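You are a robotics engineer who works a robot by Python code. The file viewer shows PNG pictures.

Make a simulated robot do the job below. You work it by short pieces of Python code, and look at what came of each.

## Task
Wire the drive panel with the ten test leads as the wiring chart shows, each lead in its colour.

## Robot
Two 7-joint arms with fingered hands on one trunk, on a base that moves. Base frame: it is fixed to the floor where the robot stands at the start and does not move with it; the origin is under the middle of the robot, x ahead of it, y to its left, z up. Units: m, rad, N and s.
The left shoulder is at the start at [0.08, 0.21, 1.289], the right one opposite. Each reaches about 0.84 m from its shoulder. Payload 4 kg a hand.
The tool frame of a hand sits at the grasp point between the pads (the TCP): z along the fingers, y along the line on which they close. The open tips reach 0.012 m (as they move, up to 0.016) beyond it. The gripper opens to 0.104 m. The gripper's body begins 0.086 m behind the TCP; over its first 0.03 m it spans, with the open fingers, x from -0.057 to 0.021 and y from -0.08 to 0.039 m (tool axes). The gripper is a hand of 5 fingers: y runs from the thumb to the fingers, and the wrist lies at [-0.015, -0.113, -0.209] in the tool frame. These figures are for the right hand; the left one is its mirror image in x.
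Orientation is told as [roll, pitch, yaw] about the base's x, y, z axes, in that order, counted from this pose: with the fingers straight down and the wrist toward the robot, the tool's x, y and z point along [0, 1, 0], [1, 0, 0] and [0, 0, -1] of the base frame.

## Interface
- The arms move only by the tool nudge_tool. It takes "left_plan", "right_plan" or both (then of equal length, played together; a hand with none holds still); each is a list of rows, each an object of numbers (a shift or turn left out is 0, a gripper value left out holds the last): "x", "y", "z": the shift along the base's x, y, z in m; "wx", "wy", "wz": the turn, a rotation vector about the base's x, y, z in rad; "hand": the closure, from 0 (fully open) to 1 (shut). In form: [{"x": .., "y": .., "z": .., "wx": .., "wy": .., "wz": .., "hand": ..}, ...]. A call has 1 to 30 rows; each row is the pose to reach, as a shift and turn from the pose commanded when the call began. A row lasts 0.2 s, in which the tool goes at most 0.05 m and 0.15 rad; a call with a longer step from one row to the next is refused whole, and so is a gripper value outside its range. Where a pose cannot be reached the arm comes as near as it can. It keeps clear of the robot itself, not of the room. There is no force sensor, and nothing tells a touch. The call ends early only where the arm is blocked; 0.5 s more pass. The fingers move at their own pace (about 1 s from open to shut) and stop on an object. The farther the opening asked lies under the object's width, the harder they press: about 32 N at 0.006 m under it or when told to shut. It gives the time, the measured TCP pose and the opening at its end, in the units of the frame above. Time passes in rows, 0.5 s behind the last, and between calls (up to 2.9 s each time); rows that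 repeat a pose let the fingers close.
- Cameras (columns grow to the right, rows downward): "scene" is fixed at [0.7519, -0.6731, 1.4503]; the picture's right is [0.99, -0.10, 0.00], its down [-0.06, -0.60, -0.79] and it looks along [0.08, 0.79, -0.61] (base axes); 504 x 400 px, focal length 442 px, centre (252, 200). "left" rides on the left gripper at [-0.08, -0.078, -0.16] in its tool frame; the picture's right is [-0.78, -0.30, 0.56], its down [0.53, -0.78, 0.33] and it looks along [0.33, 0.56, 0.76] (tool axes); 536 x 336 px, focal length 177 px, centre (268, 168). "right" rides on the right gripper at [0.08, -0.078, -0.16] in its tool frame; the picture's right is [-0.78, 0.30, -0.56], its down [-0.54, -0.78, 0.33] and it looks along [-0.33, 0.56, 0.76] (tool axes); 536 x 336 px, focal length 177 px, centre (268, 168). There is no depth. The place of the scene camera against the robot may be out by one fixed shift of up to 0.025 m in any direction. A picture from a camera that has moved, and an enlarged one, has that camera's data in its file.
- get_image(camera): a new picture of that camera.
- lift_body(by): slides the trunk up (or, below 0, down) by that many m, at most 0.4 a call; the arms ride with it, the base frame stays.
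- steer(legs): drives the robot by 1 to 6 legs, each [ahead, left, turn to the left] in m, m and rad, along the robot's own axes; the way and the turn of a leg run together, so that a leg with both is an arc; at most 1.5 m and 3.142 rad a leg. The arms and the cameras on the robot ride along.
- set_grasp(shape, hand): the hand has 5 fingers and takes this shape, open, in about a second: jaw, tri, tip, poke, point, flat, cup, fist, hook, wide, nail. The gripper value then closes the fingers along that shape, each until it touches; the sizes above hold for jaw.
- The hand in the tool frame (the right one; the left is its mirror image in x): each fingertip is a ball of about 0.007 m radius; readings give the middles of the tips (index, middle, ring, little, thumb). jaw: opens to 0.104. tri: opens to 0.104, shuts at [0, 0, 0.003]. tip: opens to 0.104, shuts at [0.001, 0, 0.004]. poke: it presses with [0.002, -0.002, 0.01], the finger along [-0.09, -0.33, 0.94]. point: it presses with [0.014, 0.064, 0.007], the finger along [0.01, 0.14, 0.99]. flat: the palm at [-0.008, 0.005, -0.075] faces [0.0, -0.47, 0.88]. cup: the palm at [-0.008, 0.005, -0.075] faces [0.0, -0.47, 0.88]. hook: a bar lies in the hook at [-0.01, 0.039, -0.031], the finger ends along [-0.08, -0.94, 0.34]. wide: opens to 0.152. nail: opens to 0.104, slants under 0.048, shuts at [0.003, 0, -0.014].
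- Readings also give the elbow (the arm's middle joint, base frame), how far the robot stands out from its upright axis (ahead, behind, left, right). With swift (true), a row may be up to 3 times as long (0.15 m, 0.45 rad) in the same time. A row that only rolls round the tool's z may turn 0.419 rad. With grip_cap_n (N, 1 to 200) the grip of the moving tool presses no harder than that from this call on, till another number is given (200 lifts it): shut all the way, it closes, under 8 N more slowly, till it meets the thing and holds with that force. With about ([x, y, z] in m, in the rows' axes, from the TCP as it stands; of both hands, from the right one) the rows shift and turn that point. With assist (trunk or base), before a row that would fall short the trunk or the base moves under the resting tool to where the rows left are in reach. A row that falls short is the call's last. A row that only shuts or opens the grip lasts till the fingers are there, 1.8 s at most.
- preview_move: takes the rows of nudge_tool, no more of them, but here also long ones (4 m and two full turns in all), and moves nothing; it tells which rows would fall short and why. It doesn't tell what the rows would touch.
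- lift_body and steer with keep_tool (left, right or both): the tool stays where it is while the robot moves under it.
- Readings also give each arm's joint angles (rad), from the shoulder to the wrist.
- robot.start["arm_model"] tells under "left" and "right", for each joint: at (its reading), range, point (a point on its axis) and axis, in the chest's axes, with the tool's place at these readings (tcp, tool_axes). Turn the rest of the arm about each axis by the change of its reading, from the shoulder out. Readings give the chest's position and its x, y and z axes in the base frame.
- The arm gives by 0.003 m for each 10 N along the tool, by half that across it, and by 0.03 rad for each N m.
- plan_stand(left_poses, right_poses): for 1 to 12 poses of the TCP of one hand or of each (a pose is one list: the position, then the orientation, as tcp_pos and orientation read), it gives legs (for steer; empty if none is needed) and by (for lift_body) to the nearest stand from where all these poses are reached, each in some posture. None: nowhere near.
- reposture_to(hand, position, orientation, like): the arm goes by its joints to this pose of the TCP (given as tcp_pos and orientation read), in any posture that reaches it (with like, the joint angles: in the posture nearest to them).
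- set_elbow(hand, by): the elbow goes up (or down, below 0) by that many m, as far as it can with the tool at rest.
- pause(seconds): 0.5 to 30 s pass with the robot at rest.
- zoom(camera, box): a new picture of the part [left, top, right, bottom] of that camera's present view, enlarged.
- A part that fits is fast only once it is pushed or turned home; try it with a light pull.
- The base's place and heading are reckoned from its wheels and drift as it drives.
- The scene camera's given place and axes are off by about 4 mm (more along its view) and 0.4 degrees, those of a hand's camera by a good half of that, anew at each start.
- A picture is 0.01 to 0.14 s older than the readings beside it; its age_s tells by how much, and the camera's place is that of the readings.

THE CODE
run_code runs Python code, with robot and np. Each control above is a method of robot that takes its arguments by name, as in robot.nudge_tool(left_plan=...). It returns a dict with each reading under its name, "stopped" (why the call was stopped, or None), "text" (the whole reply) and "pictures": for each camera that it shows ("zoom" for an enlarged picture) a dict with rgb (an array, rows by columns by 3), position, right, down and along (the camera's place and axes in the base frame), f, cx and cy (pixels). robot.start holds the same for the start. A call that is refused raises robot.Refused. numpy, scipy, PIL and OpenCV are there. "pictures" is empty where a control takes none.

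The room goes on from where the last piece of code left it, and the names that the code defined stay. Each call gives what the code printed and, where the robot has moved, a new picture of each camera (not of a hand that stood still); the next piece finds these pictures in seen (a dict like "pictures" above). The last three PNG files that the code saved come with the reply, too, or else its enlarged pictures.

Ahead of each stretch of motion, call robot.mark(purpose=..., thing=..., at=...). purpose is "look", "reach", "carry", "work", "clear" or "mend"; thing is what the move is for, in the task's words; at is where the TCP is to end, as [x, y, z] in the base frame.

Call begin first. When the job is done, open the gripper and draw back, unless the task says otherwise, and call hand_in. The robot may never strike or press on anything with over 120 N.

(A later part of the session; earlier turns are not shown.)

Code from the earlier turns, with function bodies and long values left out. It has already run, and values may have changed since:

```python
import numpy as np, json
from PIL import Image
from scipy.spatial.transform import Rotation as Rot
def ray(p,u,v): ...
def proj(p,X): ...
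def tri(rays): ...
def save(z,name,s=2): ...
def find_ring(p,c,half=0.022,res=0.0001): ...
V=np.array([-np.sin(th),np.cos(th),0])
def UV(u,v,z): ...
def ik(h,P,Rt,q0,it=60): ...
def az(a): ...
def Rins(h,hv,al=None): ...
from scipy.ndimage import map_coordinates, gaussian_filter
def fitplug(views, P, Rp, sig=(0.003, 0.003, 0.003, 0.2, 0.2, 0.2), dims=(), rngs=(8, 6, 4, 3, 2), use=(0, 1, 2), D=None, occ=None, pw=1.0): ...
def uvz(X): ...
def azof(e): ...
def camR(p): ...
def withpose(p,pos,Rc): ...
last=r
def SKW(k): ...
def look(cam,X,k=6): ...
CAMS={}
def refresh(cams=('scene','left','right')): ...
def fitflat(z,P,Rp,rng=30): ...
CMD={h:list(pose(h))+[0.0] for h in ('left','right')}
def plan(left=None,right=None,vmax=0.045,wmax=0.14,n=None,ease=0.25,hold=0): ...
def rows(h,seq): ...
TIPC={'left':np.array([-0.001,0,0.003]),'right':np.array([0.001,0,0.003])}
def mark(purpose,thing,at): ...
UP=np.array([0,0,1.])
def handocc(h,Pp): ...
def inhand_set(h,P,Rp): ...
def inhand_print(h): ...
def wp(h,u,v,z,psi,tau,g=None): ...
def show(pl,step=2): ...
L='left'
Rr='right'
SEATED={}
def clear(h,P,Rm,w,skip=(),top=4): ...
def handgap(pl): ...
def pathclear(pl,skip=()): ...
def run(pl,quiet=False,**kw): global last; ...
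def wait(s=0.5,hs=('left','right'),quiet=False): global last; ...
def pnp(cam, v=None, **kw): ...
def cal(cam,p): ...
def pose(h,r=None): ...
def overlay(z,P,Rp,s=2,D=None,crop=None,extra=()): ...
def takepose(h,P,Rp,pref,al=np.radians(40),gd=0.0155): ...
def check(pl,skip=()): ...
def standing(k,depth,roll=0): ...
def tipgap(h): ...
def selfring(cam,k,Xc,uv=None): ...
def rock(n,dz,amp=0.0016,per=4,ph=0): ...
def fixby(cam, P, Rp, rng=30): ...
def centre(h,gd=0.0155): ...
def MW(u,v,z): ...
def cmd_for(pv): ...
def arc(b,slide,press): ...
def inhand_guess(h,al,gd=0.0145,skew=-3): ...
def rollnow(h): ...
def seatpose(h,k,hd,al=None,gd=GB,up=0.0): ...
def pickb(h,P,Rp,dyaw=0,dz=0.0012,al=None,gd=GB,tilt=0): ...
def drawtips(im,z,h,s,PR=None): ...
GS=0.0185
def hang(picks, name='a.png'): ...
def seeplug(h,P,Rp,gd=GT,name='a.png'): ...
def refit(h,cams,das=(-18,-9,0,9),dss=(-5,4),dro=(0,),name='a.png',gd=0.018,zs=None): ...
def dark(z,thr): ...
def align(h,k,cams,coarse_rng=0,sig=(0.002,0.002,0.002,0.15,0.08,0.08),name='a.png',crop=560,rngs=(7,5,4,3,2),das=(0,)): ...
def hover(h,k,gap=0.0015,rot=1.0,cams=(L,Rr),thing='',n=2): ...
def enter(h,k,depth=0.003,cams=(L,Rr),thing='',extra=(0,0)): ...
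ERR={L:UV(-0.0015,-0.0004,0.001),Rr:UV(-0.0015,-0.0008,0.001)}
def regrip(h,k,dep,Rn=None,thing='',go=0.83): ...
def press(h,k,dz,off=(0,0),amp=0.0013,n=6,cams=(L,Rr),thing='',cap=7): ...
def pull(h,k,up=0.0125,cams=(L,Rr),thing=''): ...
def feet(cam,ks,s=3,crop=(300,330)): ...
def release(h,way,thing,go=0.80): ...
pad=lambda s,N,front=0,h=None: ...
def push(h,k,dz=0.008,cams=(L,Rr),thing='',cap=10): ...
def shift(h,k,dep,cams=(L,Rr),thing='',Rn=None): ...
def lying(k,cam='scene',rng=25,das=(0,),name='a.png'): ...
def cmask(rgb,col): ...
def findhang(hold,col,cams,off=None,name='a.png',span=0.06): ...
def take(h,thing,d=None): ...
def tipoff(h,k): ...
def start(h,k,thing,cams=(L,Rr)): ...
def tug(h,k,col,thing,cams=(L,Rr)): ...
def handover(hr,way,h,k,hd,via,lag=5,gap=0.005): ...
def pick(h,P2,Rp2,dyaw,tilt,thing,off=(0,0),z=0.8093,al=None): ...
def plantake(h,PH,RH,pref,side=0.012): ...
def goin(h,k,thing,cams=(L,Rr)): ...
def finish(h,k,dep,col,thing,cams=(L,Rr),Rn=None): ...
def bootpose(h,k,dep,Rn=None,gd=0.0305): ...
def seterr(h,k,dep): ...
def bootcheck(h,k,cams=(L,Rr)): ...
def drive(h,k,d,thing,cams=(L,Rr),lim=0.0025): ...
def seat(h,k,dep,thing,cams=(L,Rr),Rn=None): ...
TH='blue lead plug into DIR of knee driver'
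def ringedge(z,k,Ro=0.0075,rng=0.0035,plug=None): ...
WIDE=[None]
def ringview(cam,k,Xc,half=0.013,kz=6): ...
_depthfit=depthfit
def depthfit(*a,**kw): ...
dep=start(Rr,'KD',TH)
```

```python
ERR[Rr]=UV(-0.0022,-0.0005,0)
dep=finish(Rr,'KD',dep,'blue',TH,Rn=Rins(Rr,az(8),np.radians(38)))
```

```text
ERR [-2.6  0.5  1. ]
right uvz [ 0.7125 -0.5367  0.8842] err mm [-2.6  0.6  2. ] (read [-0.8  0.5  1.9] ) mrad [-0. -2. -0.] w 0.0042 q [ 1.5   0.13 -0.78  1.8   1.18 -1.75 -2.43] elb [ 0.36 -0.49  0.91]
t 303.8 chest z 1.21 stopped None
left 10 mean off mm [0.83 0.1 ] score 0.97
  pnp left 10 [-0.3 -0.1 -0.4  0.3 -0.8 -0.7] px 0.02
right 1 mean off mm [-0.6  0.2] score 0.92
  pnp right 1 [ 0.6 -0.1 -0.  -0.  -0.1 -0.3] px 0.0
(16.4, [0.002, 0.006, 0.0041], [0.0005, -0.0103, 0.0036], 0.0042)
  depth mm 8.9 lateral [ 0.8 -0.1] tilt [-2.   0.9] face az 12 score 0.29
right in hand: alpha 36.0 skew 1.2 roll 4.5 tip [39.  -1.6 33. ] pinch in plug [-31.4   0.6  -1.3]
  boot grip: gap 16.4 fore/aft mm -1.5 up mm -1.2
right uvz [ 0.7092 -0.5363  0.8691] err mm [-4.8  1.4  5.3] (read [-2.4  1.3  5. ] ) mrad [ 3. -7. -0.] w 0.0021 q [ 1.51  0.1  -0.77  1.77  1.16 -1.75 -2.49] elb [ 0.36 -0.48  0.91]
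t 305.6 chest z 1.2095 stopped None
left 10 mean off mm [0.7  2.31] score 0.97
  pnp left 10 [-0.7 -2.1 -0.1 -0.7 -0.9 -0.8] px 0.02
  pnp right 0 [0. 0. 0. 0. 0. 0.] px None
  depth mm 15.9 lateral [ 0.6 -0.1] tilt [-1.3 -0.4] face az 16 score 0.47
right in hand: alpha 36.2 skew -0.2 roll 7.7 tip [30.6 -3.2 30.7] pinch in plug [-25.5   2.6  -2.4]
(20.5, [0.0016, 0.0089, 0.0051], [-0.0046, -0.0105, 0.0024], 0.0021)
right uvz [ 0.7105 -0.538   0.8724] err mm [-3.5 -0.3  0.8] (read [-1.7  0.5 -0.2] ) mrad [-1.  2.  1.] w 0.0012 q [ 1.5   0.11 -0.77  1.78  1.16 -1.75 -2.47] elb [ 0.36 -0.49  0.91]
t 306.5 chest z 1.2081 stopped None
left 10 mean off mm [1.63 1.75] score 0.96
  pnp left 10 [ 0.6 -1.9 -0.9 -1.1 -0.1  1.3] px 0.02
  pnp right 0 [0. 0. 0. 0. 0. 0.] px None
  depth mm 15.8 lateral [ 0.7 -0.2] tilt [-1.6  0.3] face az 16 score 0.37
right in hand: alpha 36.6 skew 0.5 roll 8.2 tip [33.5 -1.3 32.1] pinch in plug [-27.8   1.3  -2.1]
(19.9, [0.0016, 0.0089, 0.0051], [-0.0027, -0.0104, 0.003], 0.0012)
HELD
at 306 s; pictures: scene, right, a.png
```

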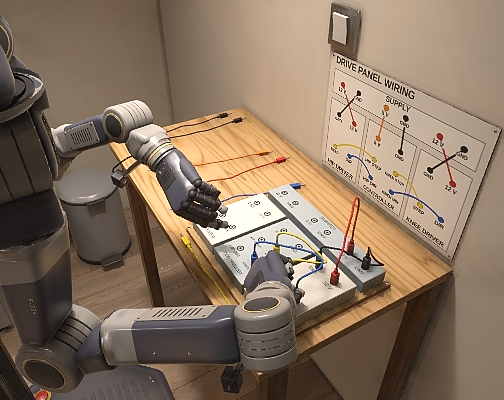

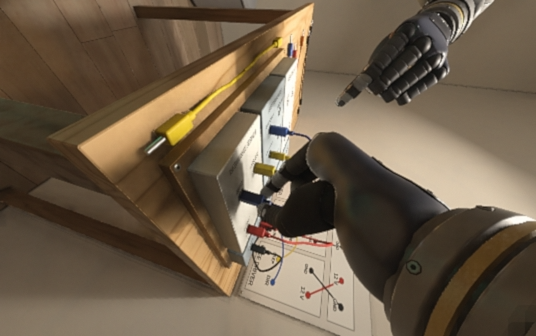

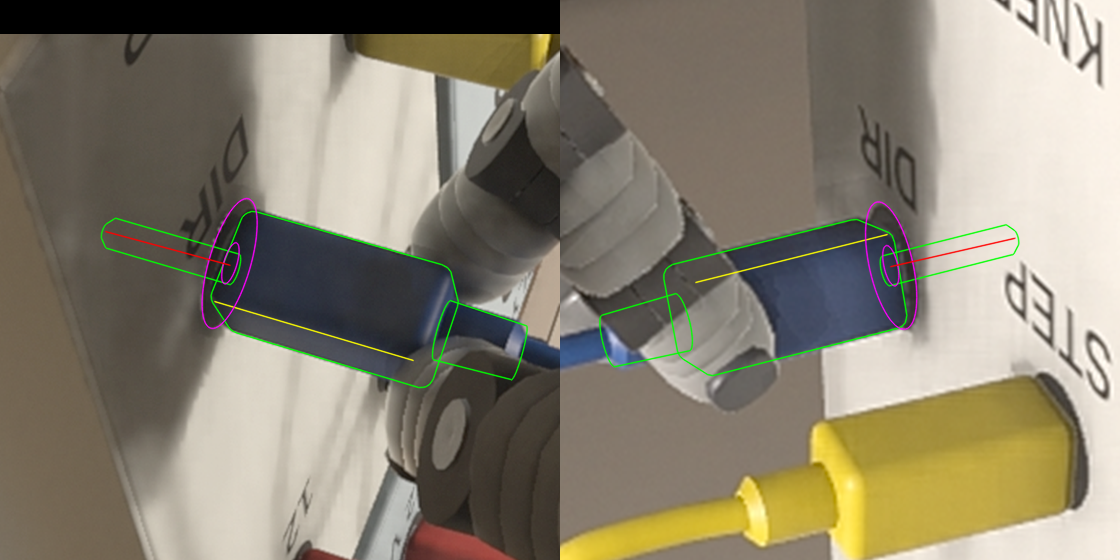

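```python
order=[('SGb','CG'),('S5','C5'),('SGa','HG'),('S12a','H12'),('CHS','HS'),('CHD','HD')]
keepS=dict(SEATED)
for pr_ in order:
    for k in pr_:
        other=[o for o in pr_ if o!=k][0]; SEATED[other]='x'
        for h in (L,Rr):
            o=[]
            for hd in (-75,-60,-45,-30,-15,0,15,30):
                Rn=Rins(h,az(hd),np.radians(33)); P=SKW(k)+UP*0.0255-Rn@TIPC[h]
                c=[a for a in clear(h,P,Rn,0.014,top=60) if a[1] not in ('blocks','table','plate') or 'tip' not in a[2] and 'mid' not in a[2] and 'prox' not in a[2]][0]
                Rc=np.array(last['chest axes']).T; cp=np.array(last['chest position']); q0=np.array([0.1,0.5,-0.9,1.5,0.6,-0.8,-1.3]) if h==L else np.array([1.2,0.3,-0.7,1.7,1.1,-1.4,-2.2])
                q,e,m,el=ik(h,Rc.T@(P-cp),Rc.T@Rn,q0,it=40)
                o.append('%d:%d%s(%s)'%(hd,c[0],c[1][:4],'%.1f'%m if e<0.002 else 'X'))
            print(k,h[0],' '.join(o))
        del SEATED[other]
    for k in pr_: SEATED[k]='x'
SEATED.clear(); SEATED.update(keepS)
z=look('scene',SKW('CG')+UP*0.02,2.5); save(z,'b.png',2)
z=look(L,SKW('CG')+UP*0.04,2); save(z,'c.png',2)
```

```text
SGb l -75:26CG(X) -60:20CG(0.1) -45:13CG(0.5) -30:10CG(0.9) -15:11CG(1.1) 0:18CG(1.2) 15:18CG(1.1) 30:10CG(0.9)
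SGb r -75:26CG(0.6) -60:19CG(0.9) -45:9CG(0.9) -30:7CG(0.9) -15:13CG(0.9) 0:12KS(0.9) 15:-1KD(0.6) 30:10CG(0.4)
CG l -75:7CKS(0.1) -60:2CKS(0.4) -45:0CKS(0.7) -30:3CKS(1.2) -15:10CKS(1.1) 0:20CKS(1.2) 15:14CKS(1.1) 30:5CKS(0.9)
CG r -75:8CKS(0.3) -60:2CKS(0.5) -45:0CKS(0.7) -30:5CKS(0.6) -15:14CKS(0.7) 0:20CKS(0.7) 15:10CKS(0.6) 30:3CKS(0.4)
S5 l -75:23C5(X) -60:16C5(0.1) -45:11C5(0.5) -30:10C5(0.8) -15:11SGb(1.2) 0:5SGb(1.3) 15:0SGb(1.2) 30:-4SGb(1.1)
S5 r -75:23C5(0.6) -60:13C5(0.8) -45:7C5(1.0) -30:9C5(0.9) -15:12CKD(0.9) 0:8SGb(1.0) 15:-1KS(0.7) 30:-3SGb(0.5)
C5 l -75:36CG(0.1) -60:32CG(0.4) -45:29CG(0.6) -30:25CG(1.0) -15:19CG(1.0) 0:13CG(1.0) 15:8CG(1.1) 30:3CG(0.9)
C5 r -75:34bloc(X) -60:31CG(0.5) -45:28CG(0.7) -30:25CG(0.7) -15:18CKS(0.7) 0:9CKS(0.7) 15:9CG(0.7) 30:3CG(0.5)
SGa l -75:22HG(X) -60:16HG(0.1) -45:16HG(0.4) -30:20HG(0.7) -15:18HG(1.2) 0:13HG(1.1) 15:16HG(1.1) 30:14S5(1.1)
SGa r -75:15HG(0.5) -60:13HG(0.7) -45:18HG(1.0) -30:20HG(1.0) -15:16HG(1.0) 0:14CKD(1.0) 15:0CKD(0.9) 30:14S5(0.6)
HG l -75:46bloc(0.1) -60:48bloc(0.3) -45:48bloc(0.5) -30:47bloc(0.7) -15:43bloc(0.9) 0:40bloc(0.8) 15:39bloc(0.8) 30:39bloc(0.9)
HG r -75:40bloc(X) -60:39bloc(X) -45:39bloc(0.4) -30:39bloc(0.6) -15:39bloc(0.7) 0:39bloc(0.8) 15:30bloc(0.9) 30:1CKD(0.7)
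S12a l -75:25HG(X) -60:17HG(0.1) -45:12HG(0.4) -30:10HG(0.7) -15:11SGa(1.0) 0:5SGa(1.1) 15:0SGa(1.0) 30:-4SGa(1.1)
S12a r -75:25HG(X) -60:16HG(0.6) -45:8HG(0.9) -30:8HG(1.1) -15:12SGa(1.0) 0:8SGa(1.0) 15:1SGa(1.0) 30:-6CKS(0.6)
H12 l -75:12HG(0.1) -60:3HG(0.3) -45:-4HG(0.6) -30:-3HG(0.8) -15:0HG(0.9) 0:7HG(0.9) 15:12HG(0.9) 30:10C5(1.0)
H12 r -75:12HG(X) -60:4HG(X) -45:-3HG(0.6) -30:-4HG(0.8) -15:0HG(0.7) 0:5HG(0.8) 15:11HG(0.8) 30:10C5(0.6)
CHS l -75:18H12(0.3) -60:24C5(0.5) -45:25HS(0.7) -30:25CKD(0.9) -15:19CKD(0.9) 0:12CKD(0.9) 15:8CKS(0.9) 30:2CKS(0.8)
CHS r -75:18C5(X) -60:24C5(X) -45:28C5(0.5) -30:25CKD(0.5) -15:18CKD(0.5) 0:8CKD(0.6) 15:7CKD(0.6) 30:3CKS(0.4)
HS l -75:46bloc(0.3) -60:48bloc(0.4) -45:48bloc(0.6) -30:47bloc(0.6) -15:43bloc(0.6) 0:40bloc(0.6) 15:39bloc(0.6) 30:39bloc(0.7)
HS r -75:40bloc(X) -60:39bloc(X) -45:39bloc(X) -30:39bloc(0.4) -15:39bloc(0.6) 0:39bloc(0.6) 15:39bloc(0.6) 30:39bloc(0.6)
CHD l -75:7HD(0.4) -60:5HD(0.6) -45:11HD(0.8) -30:18HD(0.8) -15:19CKD(0.7) 0:13CKD(0.8) 15:8CKD(0.9) 30:3CKD(0.7)
CHD r -75:7HD(X) -60:7HD(X) -45:11HD(0.3) -30:18HD(0.4) -15:21CKD(0.4) 0:15CKD(0.5) 15:9CKD(0.5) 30:3CKD(0.3)
HD l -75:12HS(0.3) -60:3HS(0.5) -45:-4HS(0.6) -30:-3HS(0.8) -15:0HS(0.7) 0:7HS(0.7) 15:12HS(0.7) 30:7CHD(0.8)
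HD r -75:12HS(X) -60:4HS(X) -45:-3HS(0.1) -30:-4HS(0.5) -15:0HS(0.5) 0:4HS(0.5) 15:11HS(0.6) 30:5CHD(0.5)
at 306 s; pictures: b.png, c.png
```

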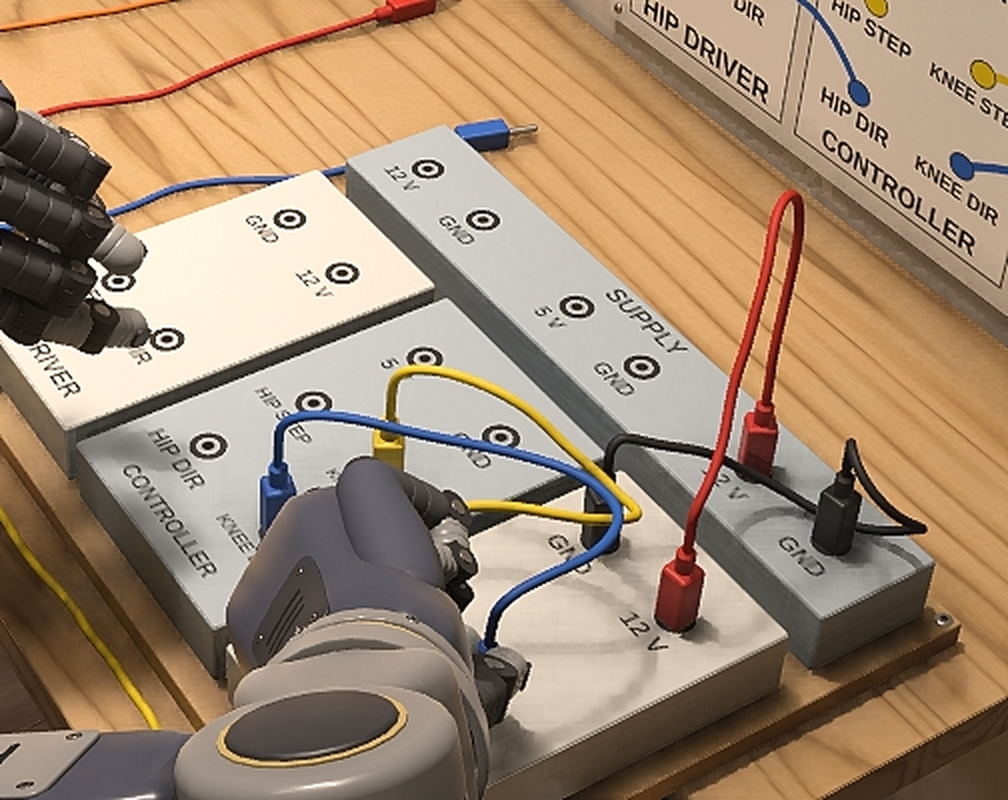

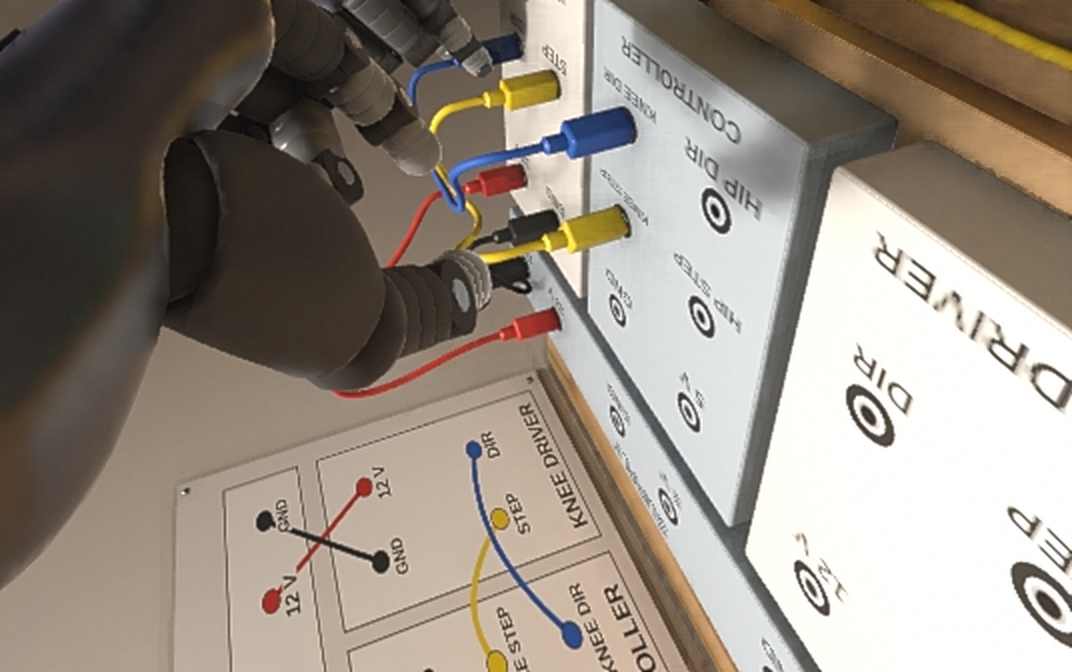

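```python
PK,RK=lying('bk2f',das=(-6,0,6)); A41=np.radians(41)
Pg,Rg=pickb(L,PK,RK,0,tilt=0,gd=GS,al=A41); Pg[2]=0.8095; print(uvz(Pg),clear(L,Pg,Rg,0.024))
seqR=release(Rr,[wp(Rr,0.685,-0.54,0.94,92,52,0.78)],''); keep=list(CMD[Rr]); CMD[Rr]=list(seqR[-1])
left=[wp(L,0.70,-0.22,0.98,-90,42,0.76),wp(L,0.82,0.0,0.99,-15,0,0.76),wp(L,0.94,0.135,0.91,65,-33,0.76),(Pg+UV(0,0,0.035),Rg,0.76)]
plL=plan(left=left)[L]; plR=plan(right=[wp(Rr,0.695,-0.46,0.99,75,53,0.72),wp(Rr,0.75,-0.35,0.975,55,53,0.70)],n=12)[Rr]
pl={L:plL,Rr:pad(plR,len(plL),3,Rr)}; print('gap',handgap(pl),len(plL)); pathclear(pl); show(pl,0); show({L:plL},4); CMD[Rr]=keep
r=robot.preview_move(left_plan=rows(L,plL[::2][:30])); print([l for l in r['text'].split('\n') if 'fingertips at' not in l])
```

```text
bk2f [0.9953 0.1621 0.8057] az 2.6 moved mm [-2.2  0.3] score 0.74
[0.9741 0.1611 0.8095] [(5.6, 'table', 'little mid'), (5.6, 'table', 'little prox'), (8.1, 'table', 'ring mid'), (8.1, 'table', 'ring prox')]
gap 0.088 33
left tightest ((40.4, 'table', 'little mid'), 32)
right tightest ((58.9, 'KD', 'thumb tip'), 0)
left min margin 0.3 max err 0.0 max dq 0.2
right min margin 0.12 max err 0.0 max dq 0.23
left min margin 0.3 max err 0.0 max dq 0.2
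   [ 0.665 -0.373  0.936] [ 0.59  0.33 -1.44  2.01  0.55 -0.98 -1.33  0.    0.55]
   [ 0.691 -0.251  0.975] [ 0.8   0.3  -1.28  2.24  0.56 -1.34 -1.18  0.    0.32]
   [ 0.734 -0.138  0.985] [ 0.86  0.43 -0.99  2.21  0.66 -1.49 -0.81  0.    0.36]
   [ 0.78  -0.058  0.989] [ 0.88  0.66 -0.87  2.01  0.72 -1.55 -0.35  0.    0.46]
   [0.825 0.007 0.99 ] [ 0.9   0.88 -0.87  1.73  0.77 -1.55  0.1   0.    0.46]
   [0.871 0.064 0.973] [ 0.93  0.8  -0.83  1.64  0.55 -1.35  0.48  0.    0.65]
   [0.915 0.112 0.936] [ 0.79  0.69 -0.66  1.47  0.22 -1.2   0.92  0.    0.81]
   [0.956 0.148 0.885] [ 0.52  0.64 -0.43  1.2  -0.25 -1.06  1.54  0.    0.95]
   [0.974 0.161 0.844] [ 0.27  0.67 -0.17  0.94 -0.62 -0.98  1.94  0.    0.91]
['every row is in reach']
at 306 s; pictures: scene, a.png
```

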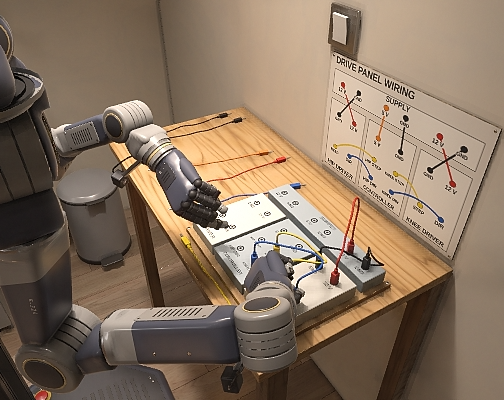

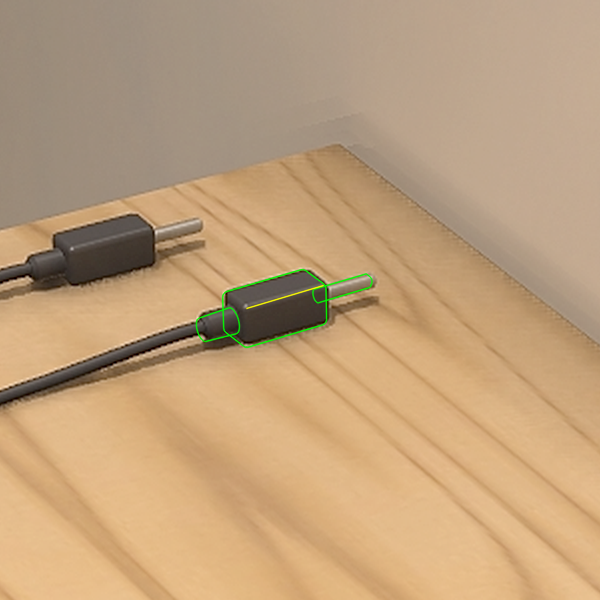

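```python
def maxstep(pl):
    o=[]
    for h in pl:
        sq=[CMD[h]]+pl[h]; N=len(pl[h]); o.append((round(max(np.linalg.norm(sq[i+1][0]-sq[i][0]) for i in range(N)),3),round(max(Rot.from_matrix(sq[i+1][1]@sq[i][1].T).magnitude() for i in range(N)),3)))
    return o
keep=list(CMD[Rr]); CMD[Rr]=list(seqR[-1])
plL=plan(left=left,n=30,ease=0.09)[L]; plR=plan(right=[wp(Rr,0.715,-0.47,0.99,75,53,0.72),wp(Rr,0.76,-0.36,0.975,55,53,0.70)],n=12)[Rr]
pl={L:plL,Rr:pad(plR,len(plL),2,Rr)}; ms=maxstep(pl); print('gap',handgap(pl),ms); show(pl,0); CMD[Rr]=keep
if max(m[1] for m in ms)<0.15 and max(m[0] for m in ms)<0.05:
    mark('clear','blue lead',seqR[-1][0]); run({Rr:seqR},quiet=True)
    mark('reach','black lead',Pg); run(pl); pnp(L)
    z=look(L,PK,5); P2,Rp2,e,sc=fitflat(z,PK,RK,30); print(uvz(P2),azof(Rp2[:,0]),e,sc)
    Image.fromarray(overlay(z,P2,Rp2,s=1.5)).save('a.png')
```

```text
gap 0.09 [(np.float64(0.047), 0.146), (np.float64(0.02), 0.063)]
left min margin 0.3 max err 0.0 max dq 0.22
right min margin 0.14 max err 0.0 max dq 0.2
left uvz [0.9727 0.1621 0.8448] err mm [-1.4  1.   0.3] (read [ 0.  -0.4 -1.5] ) mrad [-0.  1.  3.] w 0.0217 q [ 0.38  0.68 -0.38  0.96 -0.52 -1.03  2.  ] elb [0.53 0.02 0.96]
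right uvz [ 0.759  -0.3589  0.9742] err mm [-1.   1.1 -0.8] (read [-0.9  0.3 -0.9] ) mrad [1. 3. 0.] w 0.0306 q [ 0.72  0.21 -1.32  2.2  -0.29 -1.29 -0.66] elb [ 0.4  -0.52  0.91]
t 315.7 chest z 1.2079 stopped None
  pnp left 0 [0. 0. 0. 0. 0. 0.] px None
[0.9945 0.1613 0.8057] 1.6704650583014449 0.2639482492166111 5.61174271094024
at 316 s; pictures: scene, right, left, a.png
```

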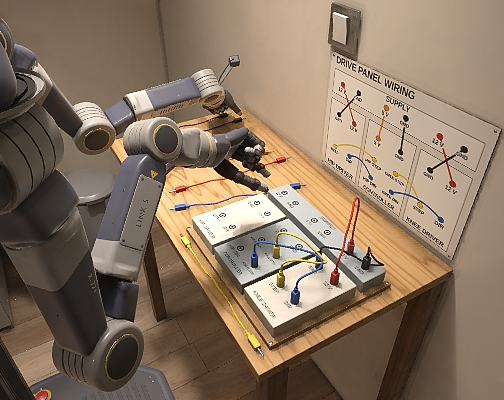

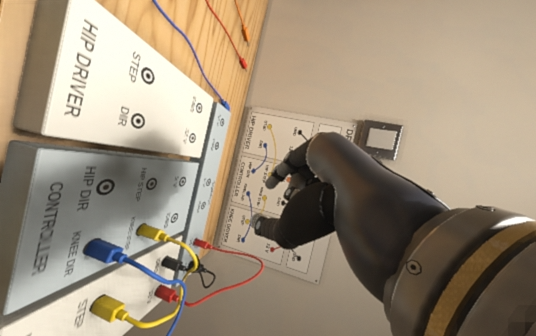

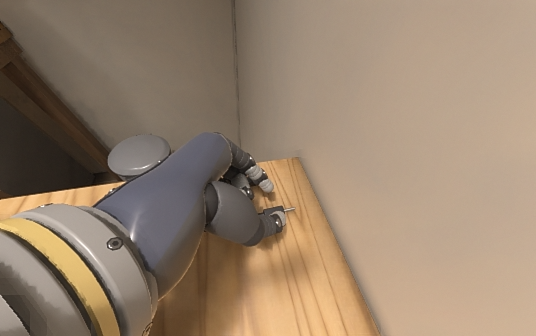

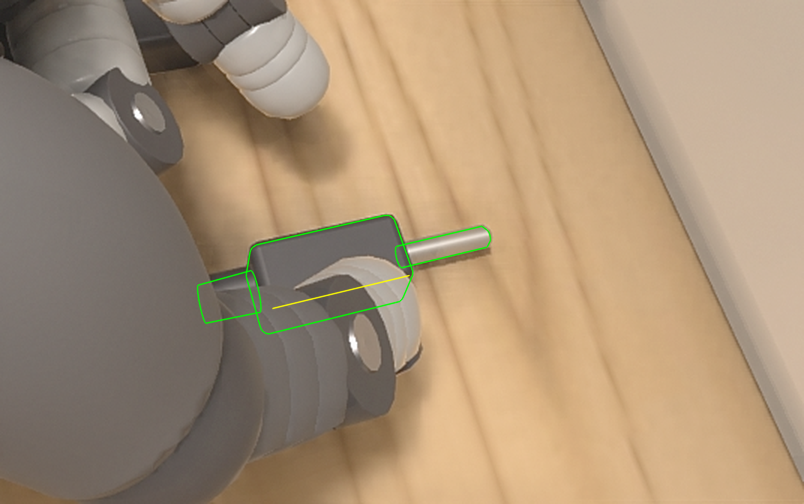

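```python
CMD[L][2]=0.78
pick(L,P2,Rp2,0,0,'black lead',al=A41)
P0=CMD[L][0].copy(); R0_=CMD[L][1]
left=[(P0+UV(-0.003,0,0.03),R0_),wp(L,0.935,0.145,0.93,65,-28),wp(L,0.87,0.125,1.03,20,-10),wp(L,0.845,0.05,1.11,-35,10),wp(L,0.85,-0.10,1.125,-90,35),wp(L,0.85,-0.25,1.115,-135,51)]
pl=plan(left=left); print(len(pl[L]),maxstep(pl)); check(pl); show(pl,4)
```

```text
left uvz [0.9722 0.1601 0.8133] err mm [-2.   0.1  4. ] (read [ 0.  -1.9  2.5] ) mrad [-3.  0.  4.] w 0.0083 q [ 0.39  0.67 -0.43  0.88 -0.54 -0.95  2.08] elb [0.53 0.03 0.96]
t 318.1 chest z 1.2074 stopped None
(22.5, [-0.0008, 0.0092, 0.0044], [-0.001, -0.0132, 0.0026], 0.0083)
  scores [0.72, 0.7, 0.27]
left in hand: alpha 41.3 skew -1.1 roll -10.2 tip [-26.   -4.3  26.4] pinch in plug [-17.7   1.7   0.3]
36 [(np.float64(0.028), 0.136)]
left min margin 0.27 max err 0.0 max dq 0.27
hand gap 0.093
left tightest ((7.6, 'table', 'little mid'), 0)
tcp dist [0.586 0.574 0.551 0.532 0.518 0.508 0.499 0.487 0.471 0.453 0.43  0.4
 0.366 0.329 0.293 0.255 0.218 0.2  ]
left max step 0.028 0.136
['every row is in reach']
left min margin 0.27 max err 0.0 max dq 0.27
   [0.974 0.16  0.812] [ 0.36  0.67 -0.35  0.86 -0.57 -0.93  2.06  0.    0.83]
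   [0.951 0.152 0.9  ] [ 0.36  0.65 -0.15  1.23 -0.3  -1.12  1.33  0.    0.89]
   [0.906 0.138 0.976] [ 0.47  0.74 -0.12  1.45  0.05 -1.43  0.6   0.    0.57]
   [0.868 0.123 1.034] [ 0.62  0.92 -0.24  1.48  0.38 -1.7   0.14  0.    0.3 ]
   [0.851 0.089 1.086] [ 0.8   1.1  -0.52  1.52  0.81 -1.73 -0.13  0.    0.28]
   [0.845 0.038 1.113] [ 0.91  1.3  -0.81  1.53  1.23 -1.59 -0.4   0.    0.42]
   [ 0.848 -0.037  1.122] [ 0.89  1.32 -0.89  1.6   1.42 -1.43 -0.79  0.    0.58]
   [ 0.85  -0.125  1.125] [ 0.75  1.29 -0.9   1.58  1.56 -1.37 -1.24  0.    0.64]
   [ 0.85  -0.222  1.118] [ 0.51  1.21 -0.82  1.38  1.72 -1.42 -1.78  0.    0.59]
   [ 0.85  -0.25   1.115] [ 0.41  1.2  -0.77  1.3   1.73 -1.47 -1.93  0.    0.53]
at 318 s; pictures: scene, left, a.png
```

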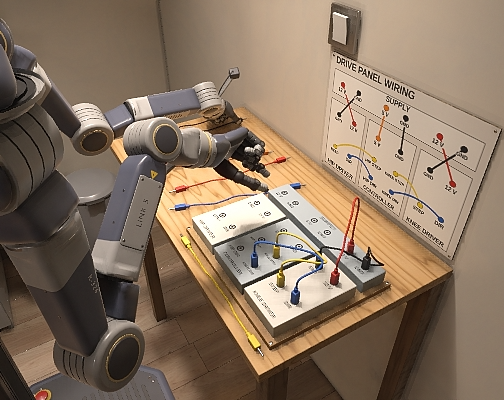

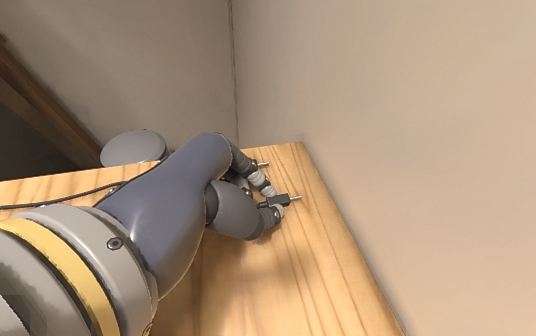

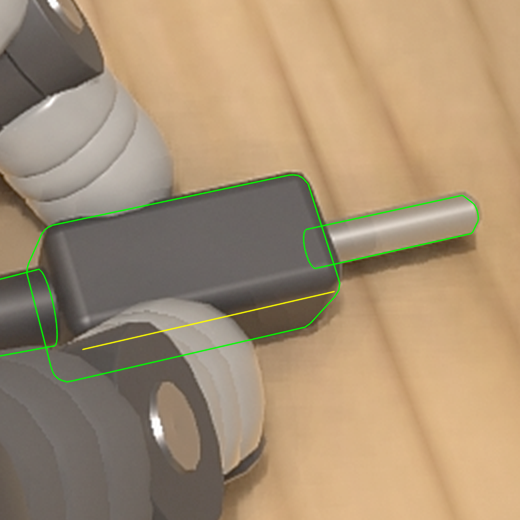

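```python
pl=plan(left=left,n=30,ease=0.12); print(maxstep(pl))
mark('carry','black lead',left[-1][0])
run(pl,grip_cap_n=8,swift=True); print(tipgap(L))
z=look('scene',UV(0.87,-0.27,1.0),2.2); save(z,'b.png',1.5)
```

```text
[(np.float64(0.032), 0.165)]
left uvz [ 0.8482 -0.2483  1.1162] err mm [-1.8  1.7  1.2] (read [0.7 0.2 0. ] ) mrad [-2. -0. -2.] w 0.0063 q [ 0.29  1.1  -0.54  1.31  1.54 -1.61 -1.91] elb [0.61 0.04 1.06]
t 325.2 chest z 1.2084 stopped None
(20.1, [-0.0008, 0.0092, 0.0044], [-0.0023, -0.0107, 0.0023], 0.0063)
at 325 s; pictures: scene, left, b.png
```

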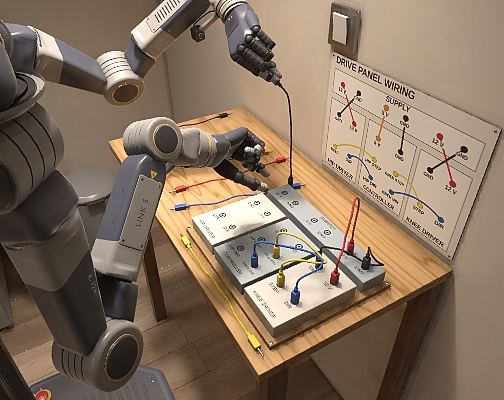

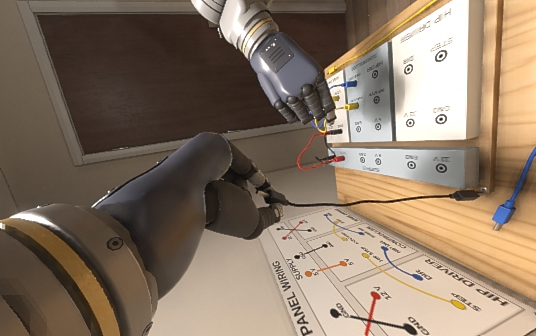

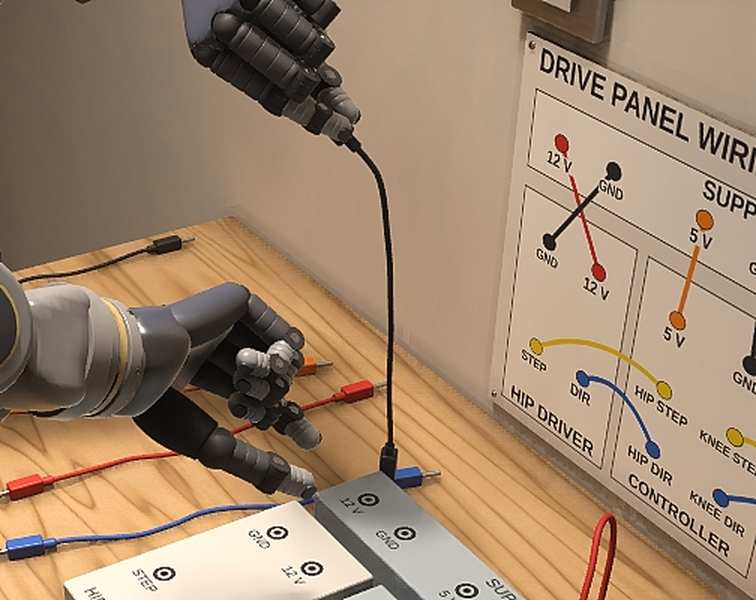

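```python
refresh(); pnp(L); pnp(Rr)
Pt,Rt=pose(L)
z=look(L,Pt,5); save(z,'a.png',2)
z=look('scene',Pt,6); save(z,'b.png',1.5)
X,er=tri([ray(cal('scene',CAMS['scene']),291,181),ray(cal(L,CAMS[L]),466,196)]); print(uvz(X),er)
z=look(L,X,4); save(z,'c.png',1.5)
```

```text
left 12 mean off mm [-0.83  2.61] score 0.96
  pnp left 12 [ 0.7 -1.8  0.8 -0.5  0.5 -0.1] px 0.02
right 12 mean off mm [-1.3   1.32] score 0.96
  pnp right 12 [-0.1 -1.7  0.9 -0.5 -1.6 -0.4] px 0.03
[ 0.9091 -0.2374  0.8434] [np.float64(0.001027354243411813), np.float64(0.0010273542434119534)]
at 325 s; pictures: a.png, b.png, c.png
```

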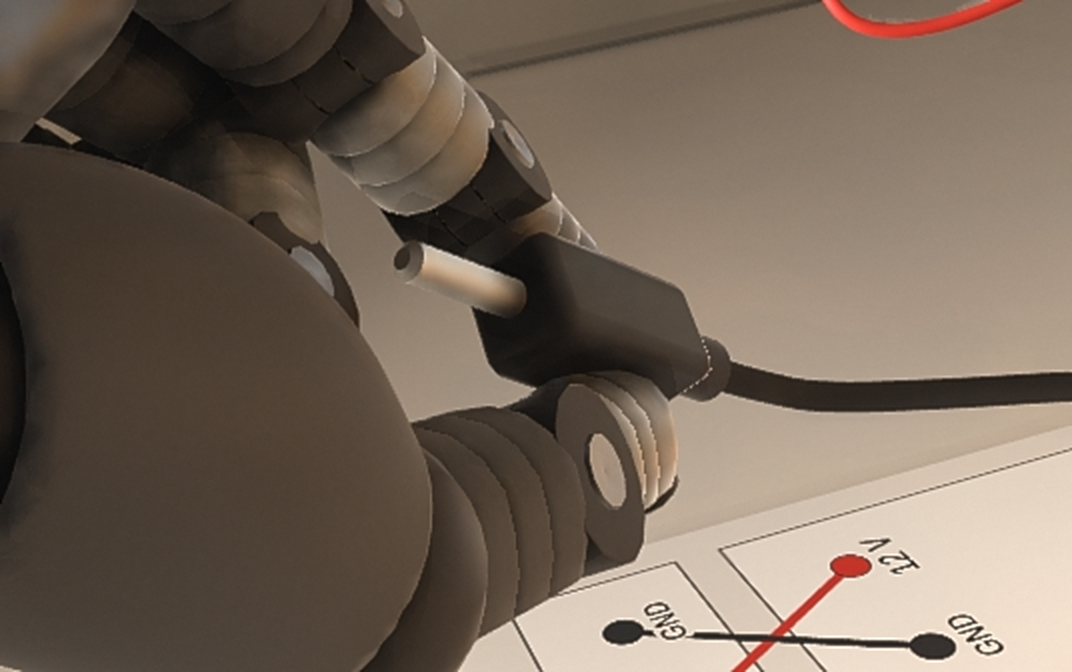

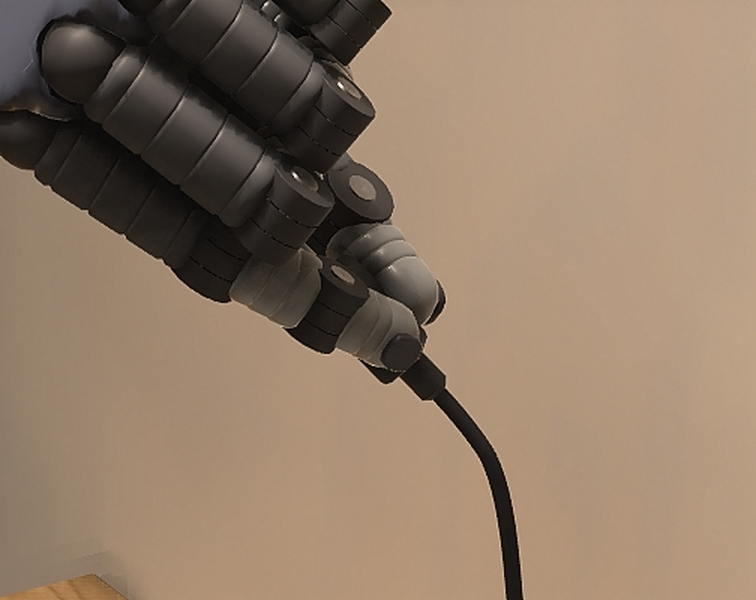

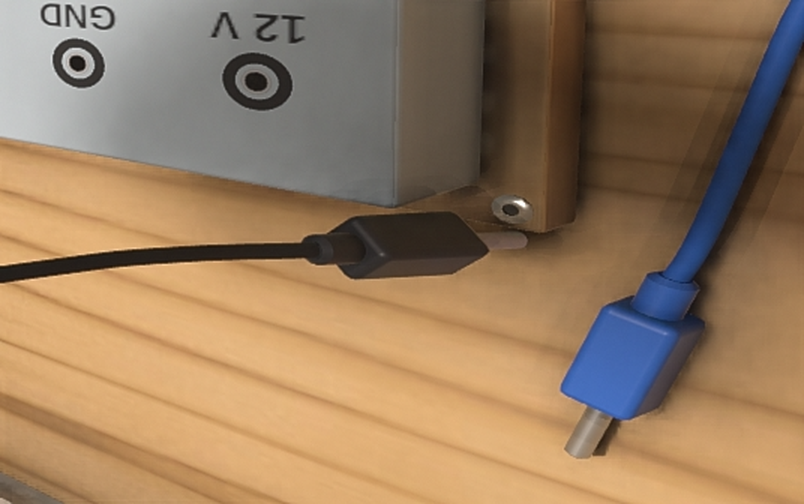

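```python
R0_=CMD[L][1]
pl=plan(left=[(UV(0.85,-0.248,1.155),R0_),(UV(0.825,-0.275,1.195),R0_)],vmax=0.025); check(pl)
mark('mend','black lead',UV(0.825,-0.275,1.195))
run(pl,grip_cap_n=8); print(tipgap(L))
z=look('scene',UV(0.87,-0.27,1.03),2.0); save(z,'b.png',1.5)
```

```text
left min margin 0.42 max err 0.0 max dq 0.07
hand gap 0.1
left tightest ((176.4, 'wall', 'wrist'), 0)
tcp dist [0.209 0.24  0.245]
left max step 0.024 0.0
['every row is in reach']
left uvz [ 0.8228 -0.2742  1.1957] err mm [-2.2  0.8  0.7] (read [-1.9 -0.1  0.6] ) mrad [-4.  0. -3.] w 0.0063 q [ 0.23  1.27 -0.51  1.36  1.59 -1.63 -1.7 ] elb [0.65 0.03 1.1 ]
t 326.8 chest z 1.208 stopped None
(20.1, [-0.0008, 0.0092, 0.0044], [-0.0023, -0.0107, 0.0023], 0.0063)
at 327 s; pictures: scene, left, b.png
```

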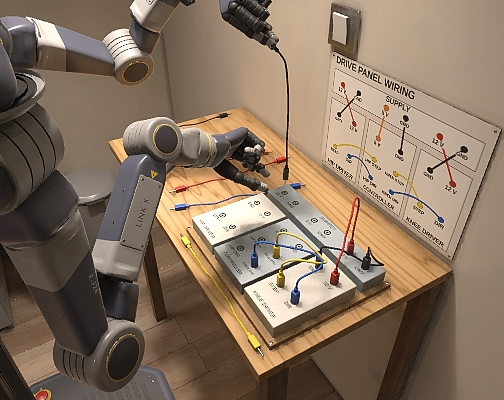

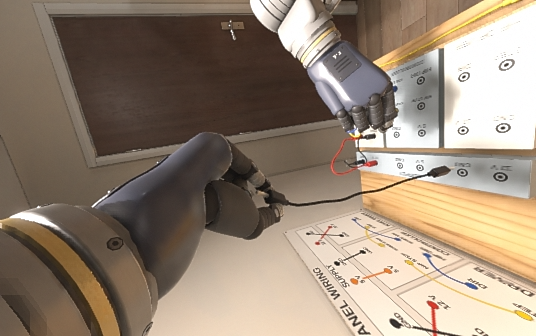

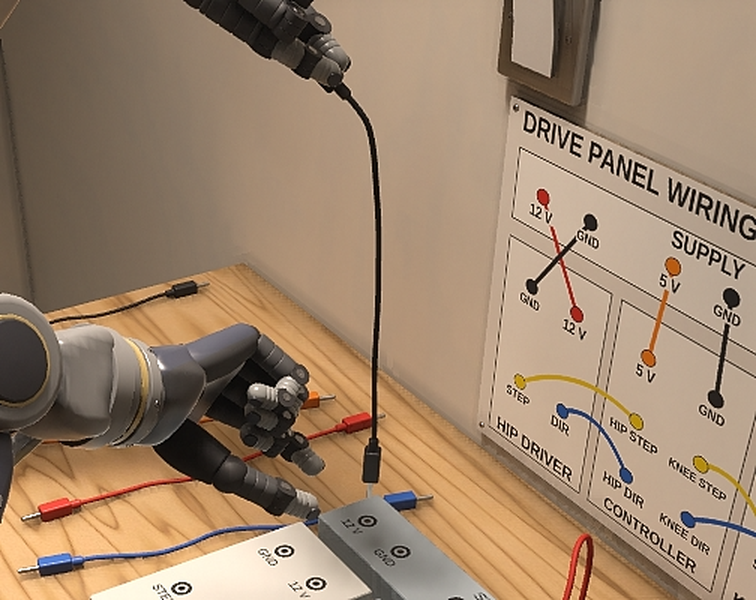

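```python
wait(1.0,quiet=True); pnp(L)
PH,RH=findhang(L,'black',['scene',L],off=UV(0.03,-0.025,-0.275),span=0.04)
```

```text
left 12 mean off mm [0.22 2.17] score 0.96
  pnp left 12 [-0.8 -1.7  1.5  0.6  0.   0.8] px 0.03
  blob [ 0.8523 -0.2984  0.9182] 0.89
  rolls [(38, np.float64(0.77)), (38, np.float64(0.77)), (39, np.float64(0.76)), (-4, np.float64(0.49)), (-5, np.float64(0.49))]
hanging plug [ 0.8537 -0.2963  0.9055] dir [-0.0141  0.0285 -0.9995] face az 52 miss mm [0.3 0.3]
at 328 s; pictures: scene, a.png
```

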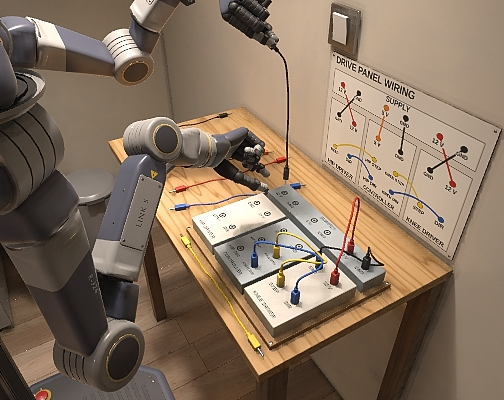

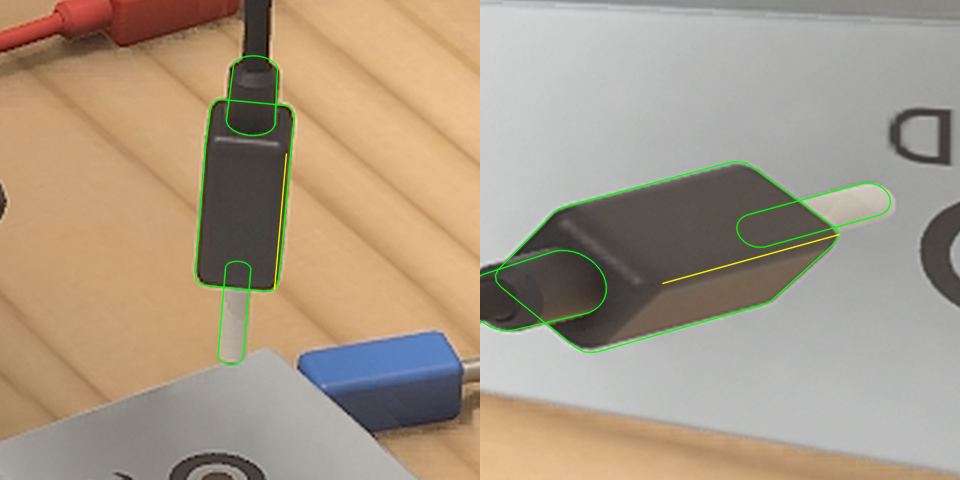

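```python
Pt,Rt,hv=takepose(Rr,PH,RH,-30,al=np.radians(42),gd=0.0185); Pt=Pt-UP*0.0015+UV(0.002,0,0)-hv*0.001; print(uvz(Pt),azof(hv))
pl=plan(right=[(Pt-hv*0.055+UP*0.012-V*0.012,Rt,0.70),(Pt-hv*0.025,Rt,0.70),(Pt,Rt,0.70)],vmax=0.035); check(pl)
mark('reach','black lead, second plug',Pt)
run(pl); pnp(Rr)
PH,RH=seeplug(Rr,PH,RH,gd=0.0185)
z=look('scene',PH,6); Image.fromarray(overlay(z,PH,RH,s=2,crop=500)).save('b.png')
pnp(L); z=look(L,PH,6); Image.fromarray(drawtips(overlay(z,PH,RH,s=1.5),z,Rr,1.5)).save('c.png')
```

```text
[ 0.854  -0.2954  0.9253] -37.47831271503855
right min margin 0.41 max err 0.0 max dq 0.22
hand gap 0.113
right tightest ((71.5, 'blocks', 'thumb tip'), 5)
tcp dist [0.242 0.244 0.27 ]
right max step 0.035 0.045
['every row is in reach']
right uvz [ 0.851  -0.2946  0.9246] err mm [-3.   0.8 -0.7] (read [-0.2 -0.7 -0.3] ) mrad [3. 2. 3.] w 0.0306 q [ 0.27  0.56 -1.06  1.72 -0.15 -1.21 -0.28] elb [ 0.51 -0.53  0.95]
t 330.1 chest z 1.2081 stopped None
right 8 mean off mm [-2.56  0.29] score 0.94
  pnp right 8 [ 1.7 -0.3  0.7  0.9 -1.5 -1.7] px 0.03
right in hand: alpha 43.1 skew 0.6 roll 4.4 tip [23.5 -0.6 25.9] pinch in plug [-16.5   0.6  -0.5]
  rms 0.39 at [ 0.8542 -0.2975  0.9067] centre [ 0.9 -0.4  2.7]
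left 6 mean off mm [-1.62  0.68] score 0.93
  pnp left 6 [ 1.2 -0.5  0.5  0.1 -0.8  1. ] px 0.03
at 330 s; pictures: scene, right, a.png, b.png, c.png
```

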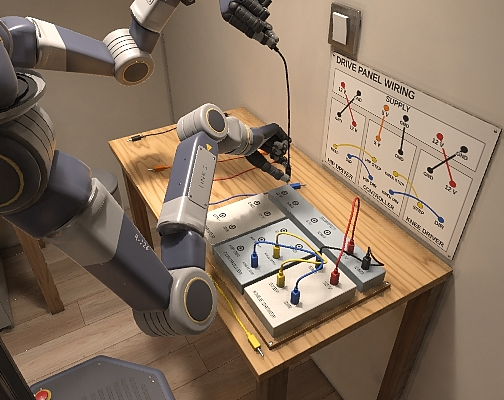

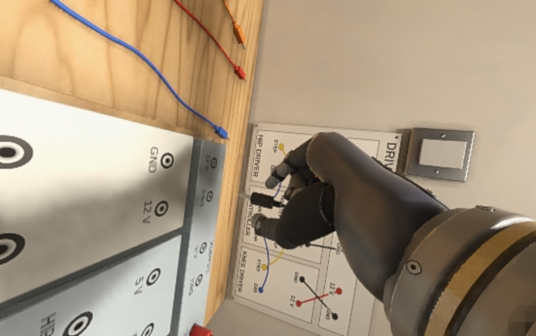

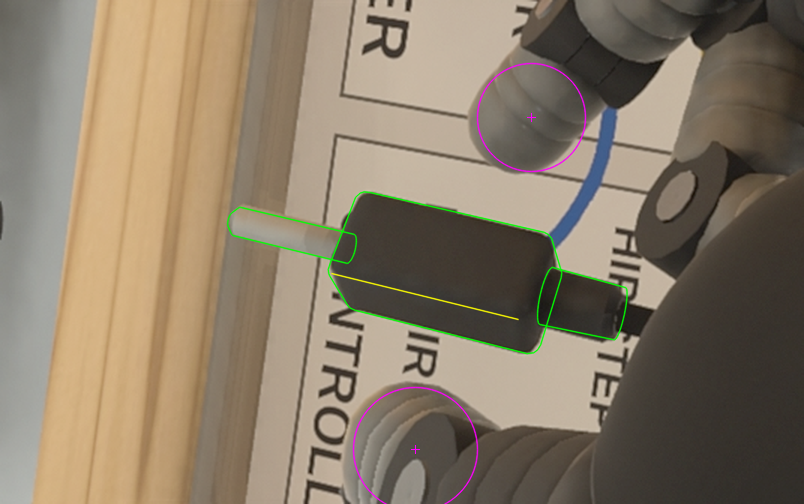

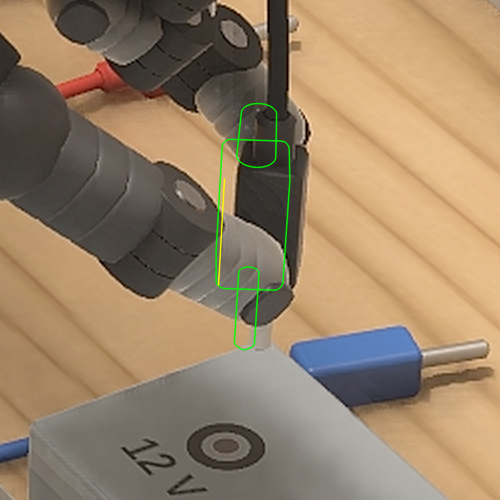

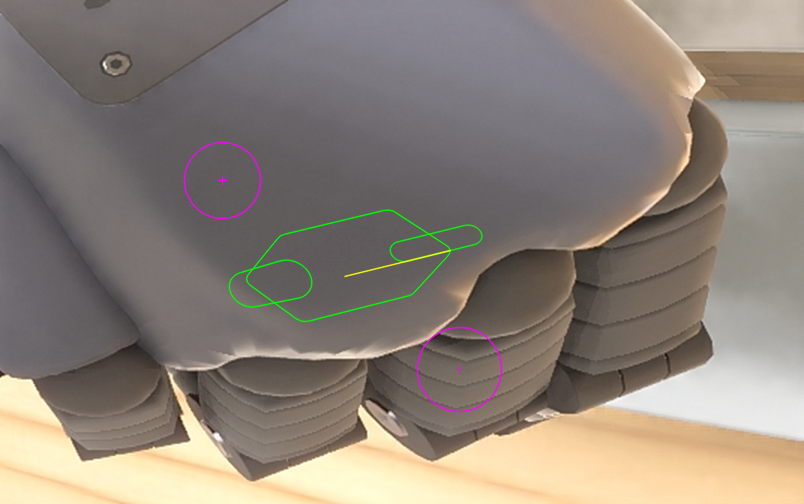

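```python
zs=[look(Rr,PH,6),look('scene',PH,6)]; occ=handocc(Rr,PH)
o,d=zs[0]['position'],PH-zs[0]['position']; d=d/np.linalg.norm(d)
P1,R1,_,e=fitplug(zs,PH+d*0.0027,RH,sig=(0.002,0.002,0.002,0.2,0.06,0.06),rngs=(5,4,3,2),occ=occ,pw=1.5)
inhand_set(Rr,P1,R1); inhand_print(Rr); c=centre(Rr,0.018); print(np.round(1000*uvz(c),1),round(1000*c@hv,1))
Image.fromarray(np.hstack([overlay(z,P1,R1,s=2,crop=480) for z in zs])).save('b.png')
take(Rr,'black lead, second plug',c-hv*0.0005)
```

```text
right in hand: alpha 42.6 skew 0.2 roll 1.6 tip [22.6  0.5 28.6] pinch in plug [-17.7  -0.7  -3.5]
[ 4.  -1.1  1. ] 3.8
right uvz [ 0.8549 -0.2968  0.9256] err mm [-2.7 -0.7 -0.8] (read [-1.7 -1.  -1.1] ) mrad [3. 2. 2.] w 0.0033 q [ 0.29  0.58 -1.08  1.71 -0.13 -1.21 -0.27] elb [ 0.51 -0.53  0.96]
t 332.8 chest z 1.2078 stopped None
(20.8, [0.0019, 0.0078, 0.004], [-0.0003, -0.0129, 0.0036], 0.0033)
right in hand: alpha 37.3 skew -5.5 roll -0.3 tip [26.2 -6.8 24.3] pinch in plug [-16.6   1.   -0.9]
  rms 0.35 pin dir [-0.1371  0.004  -0.9906] tip [ 0.8507 -0.3014  0.8898]
at 333 s; pictures: scene, right, b.png, a.png
```

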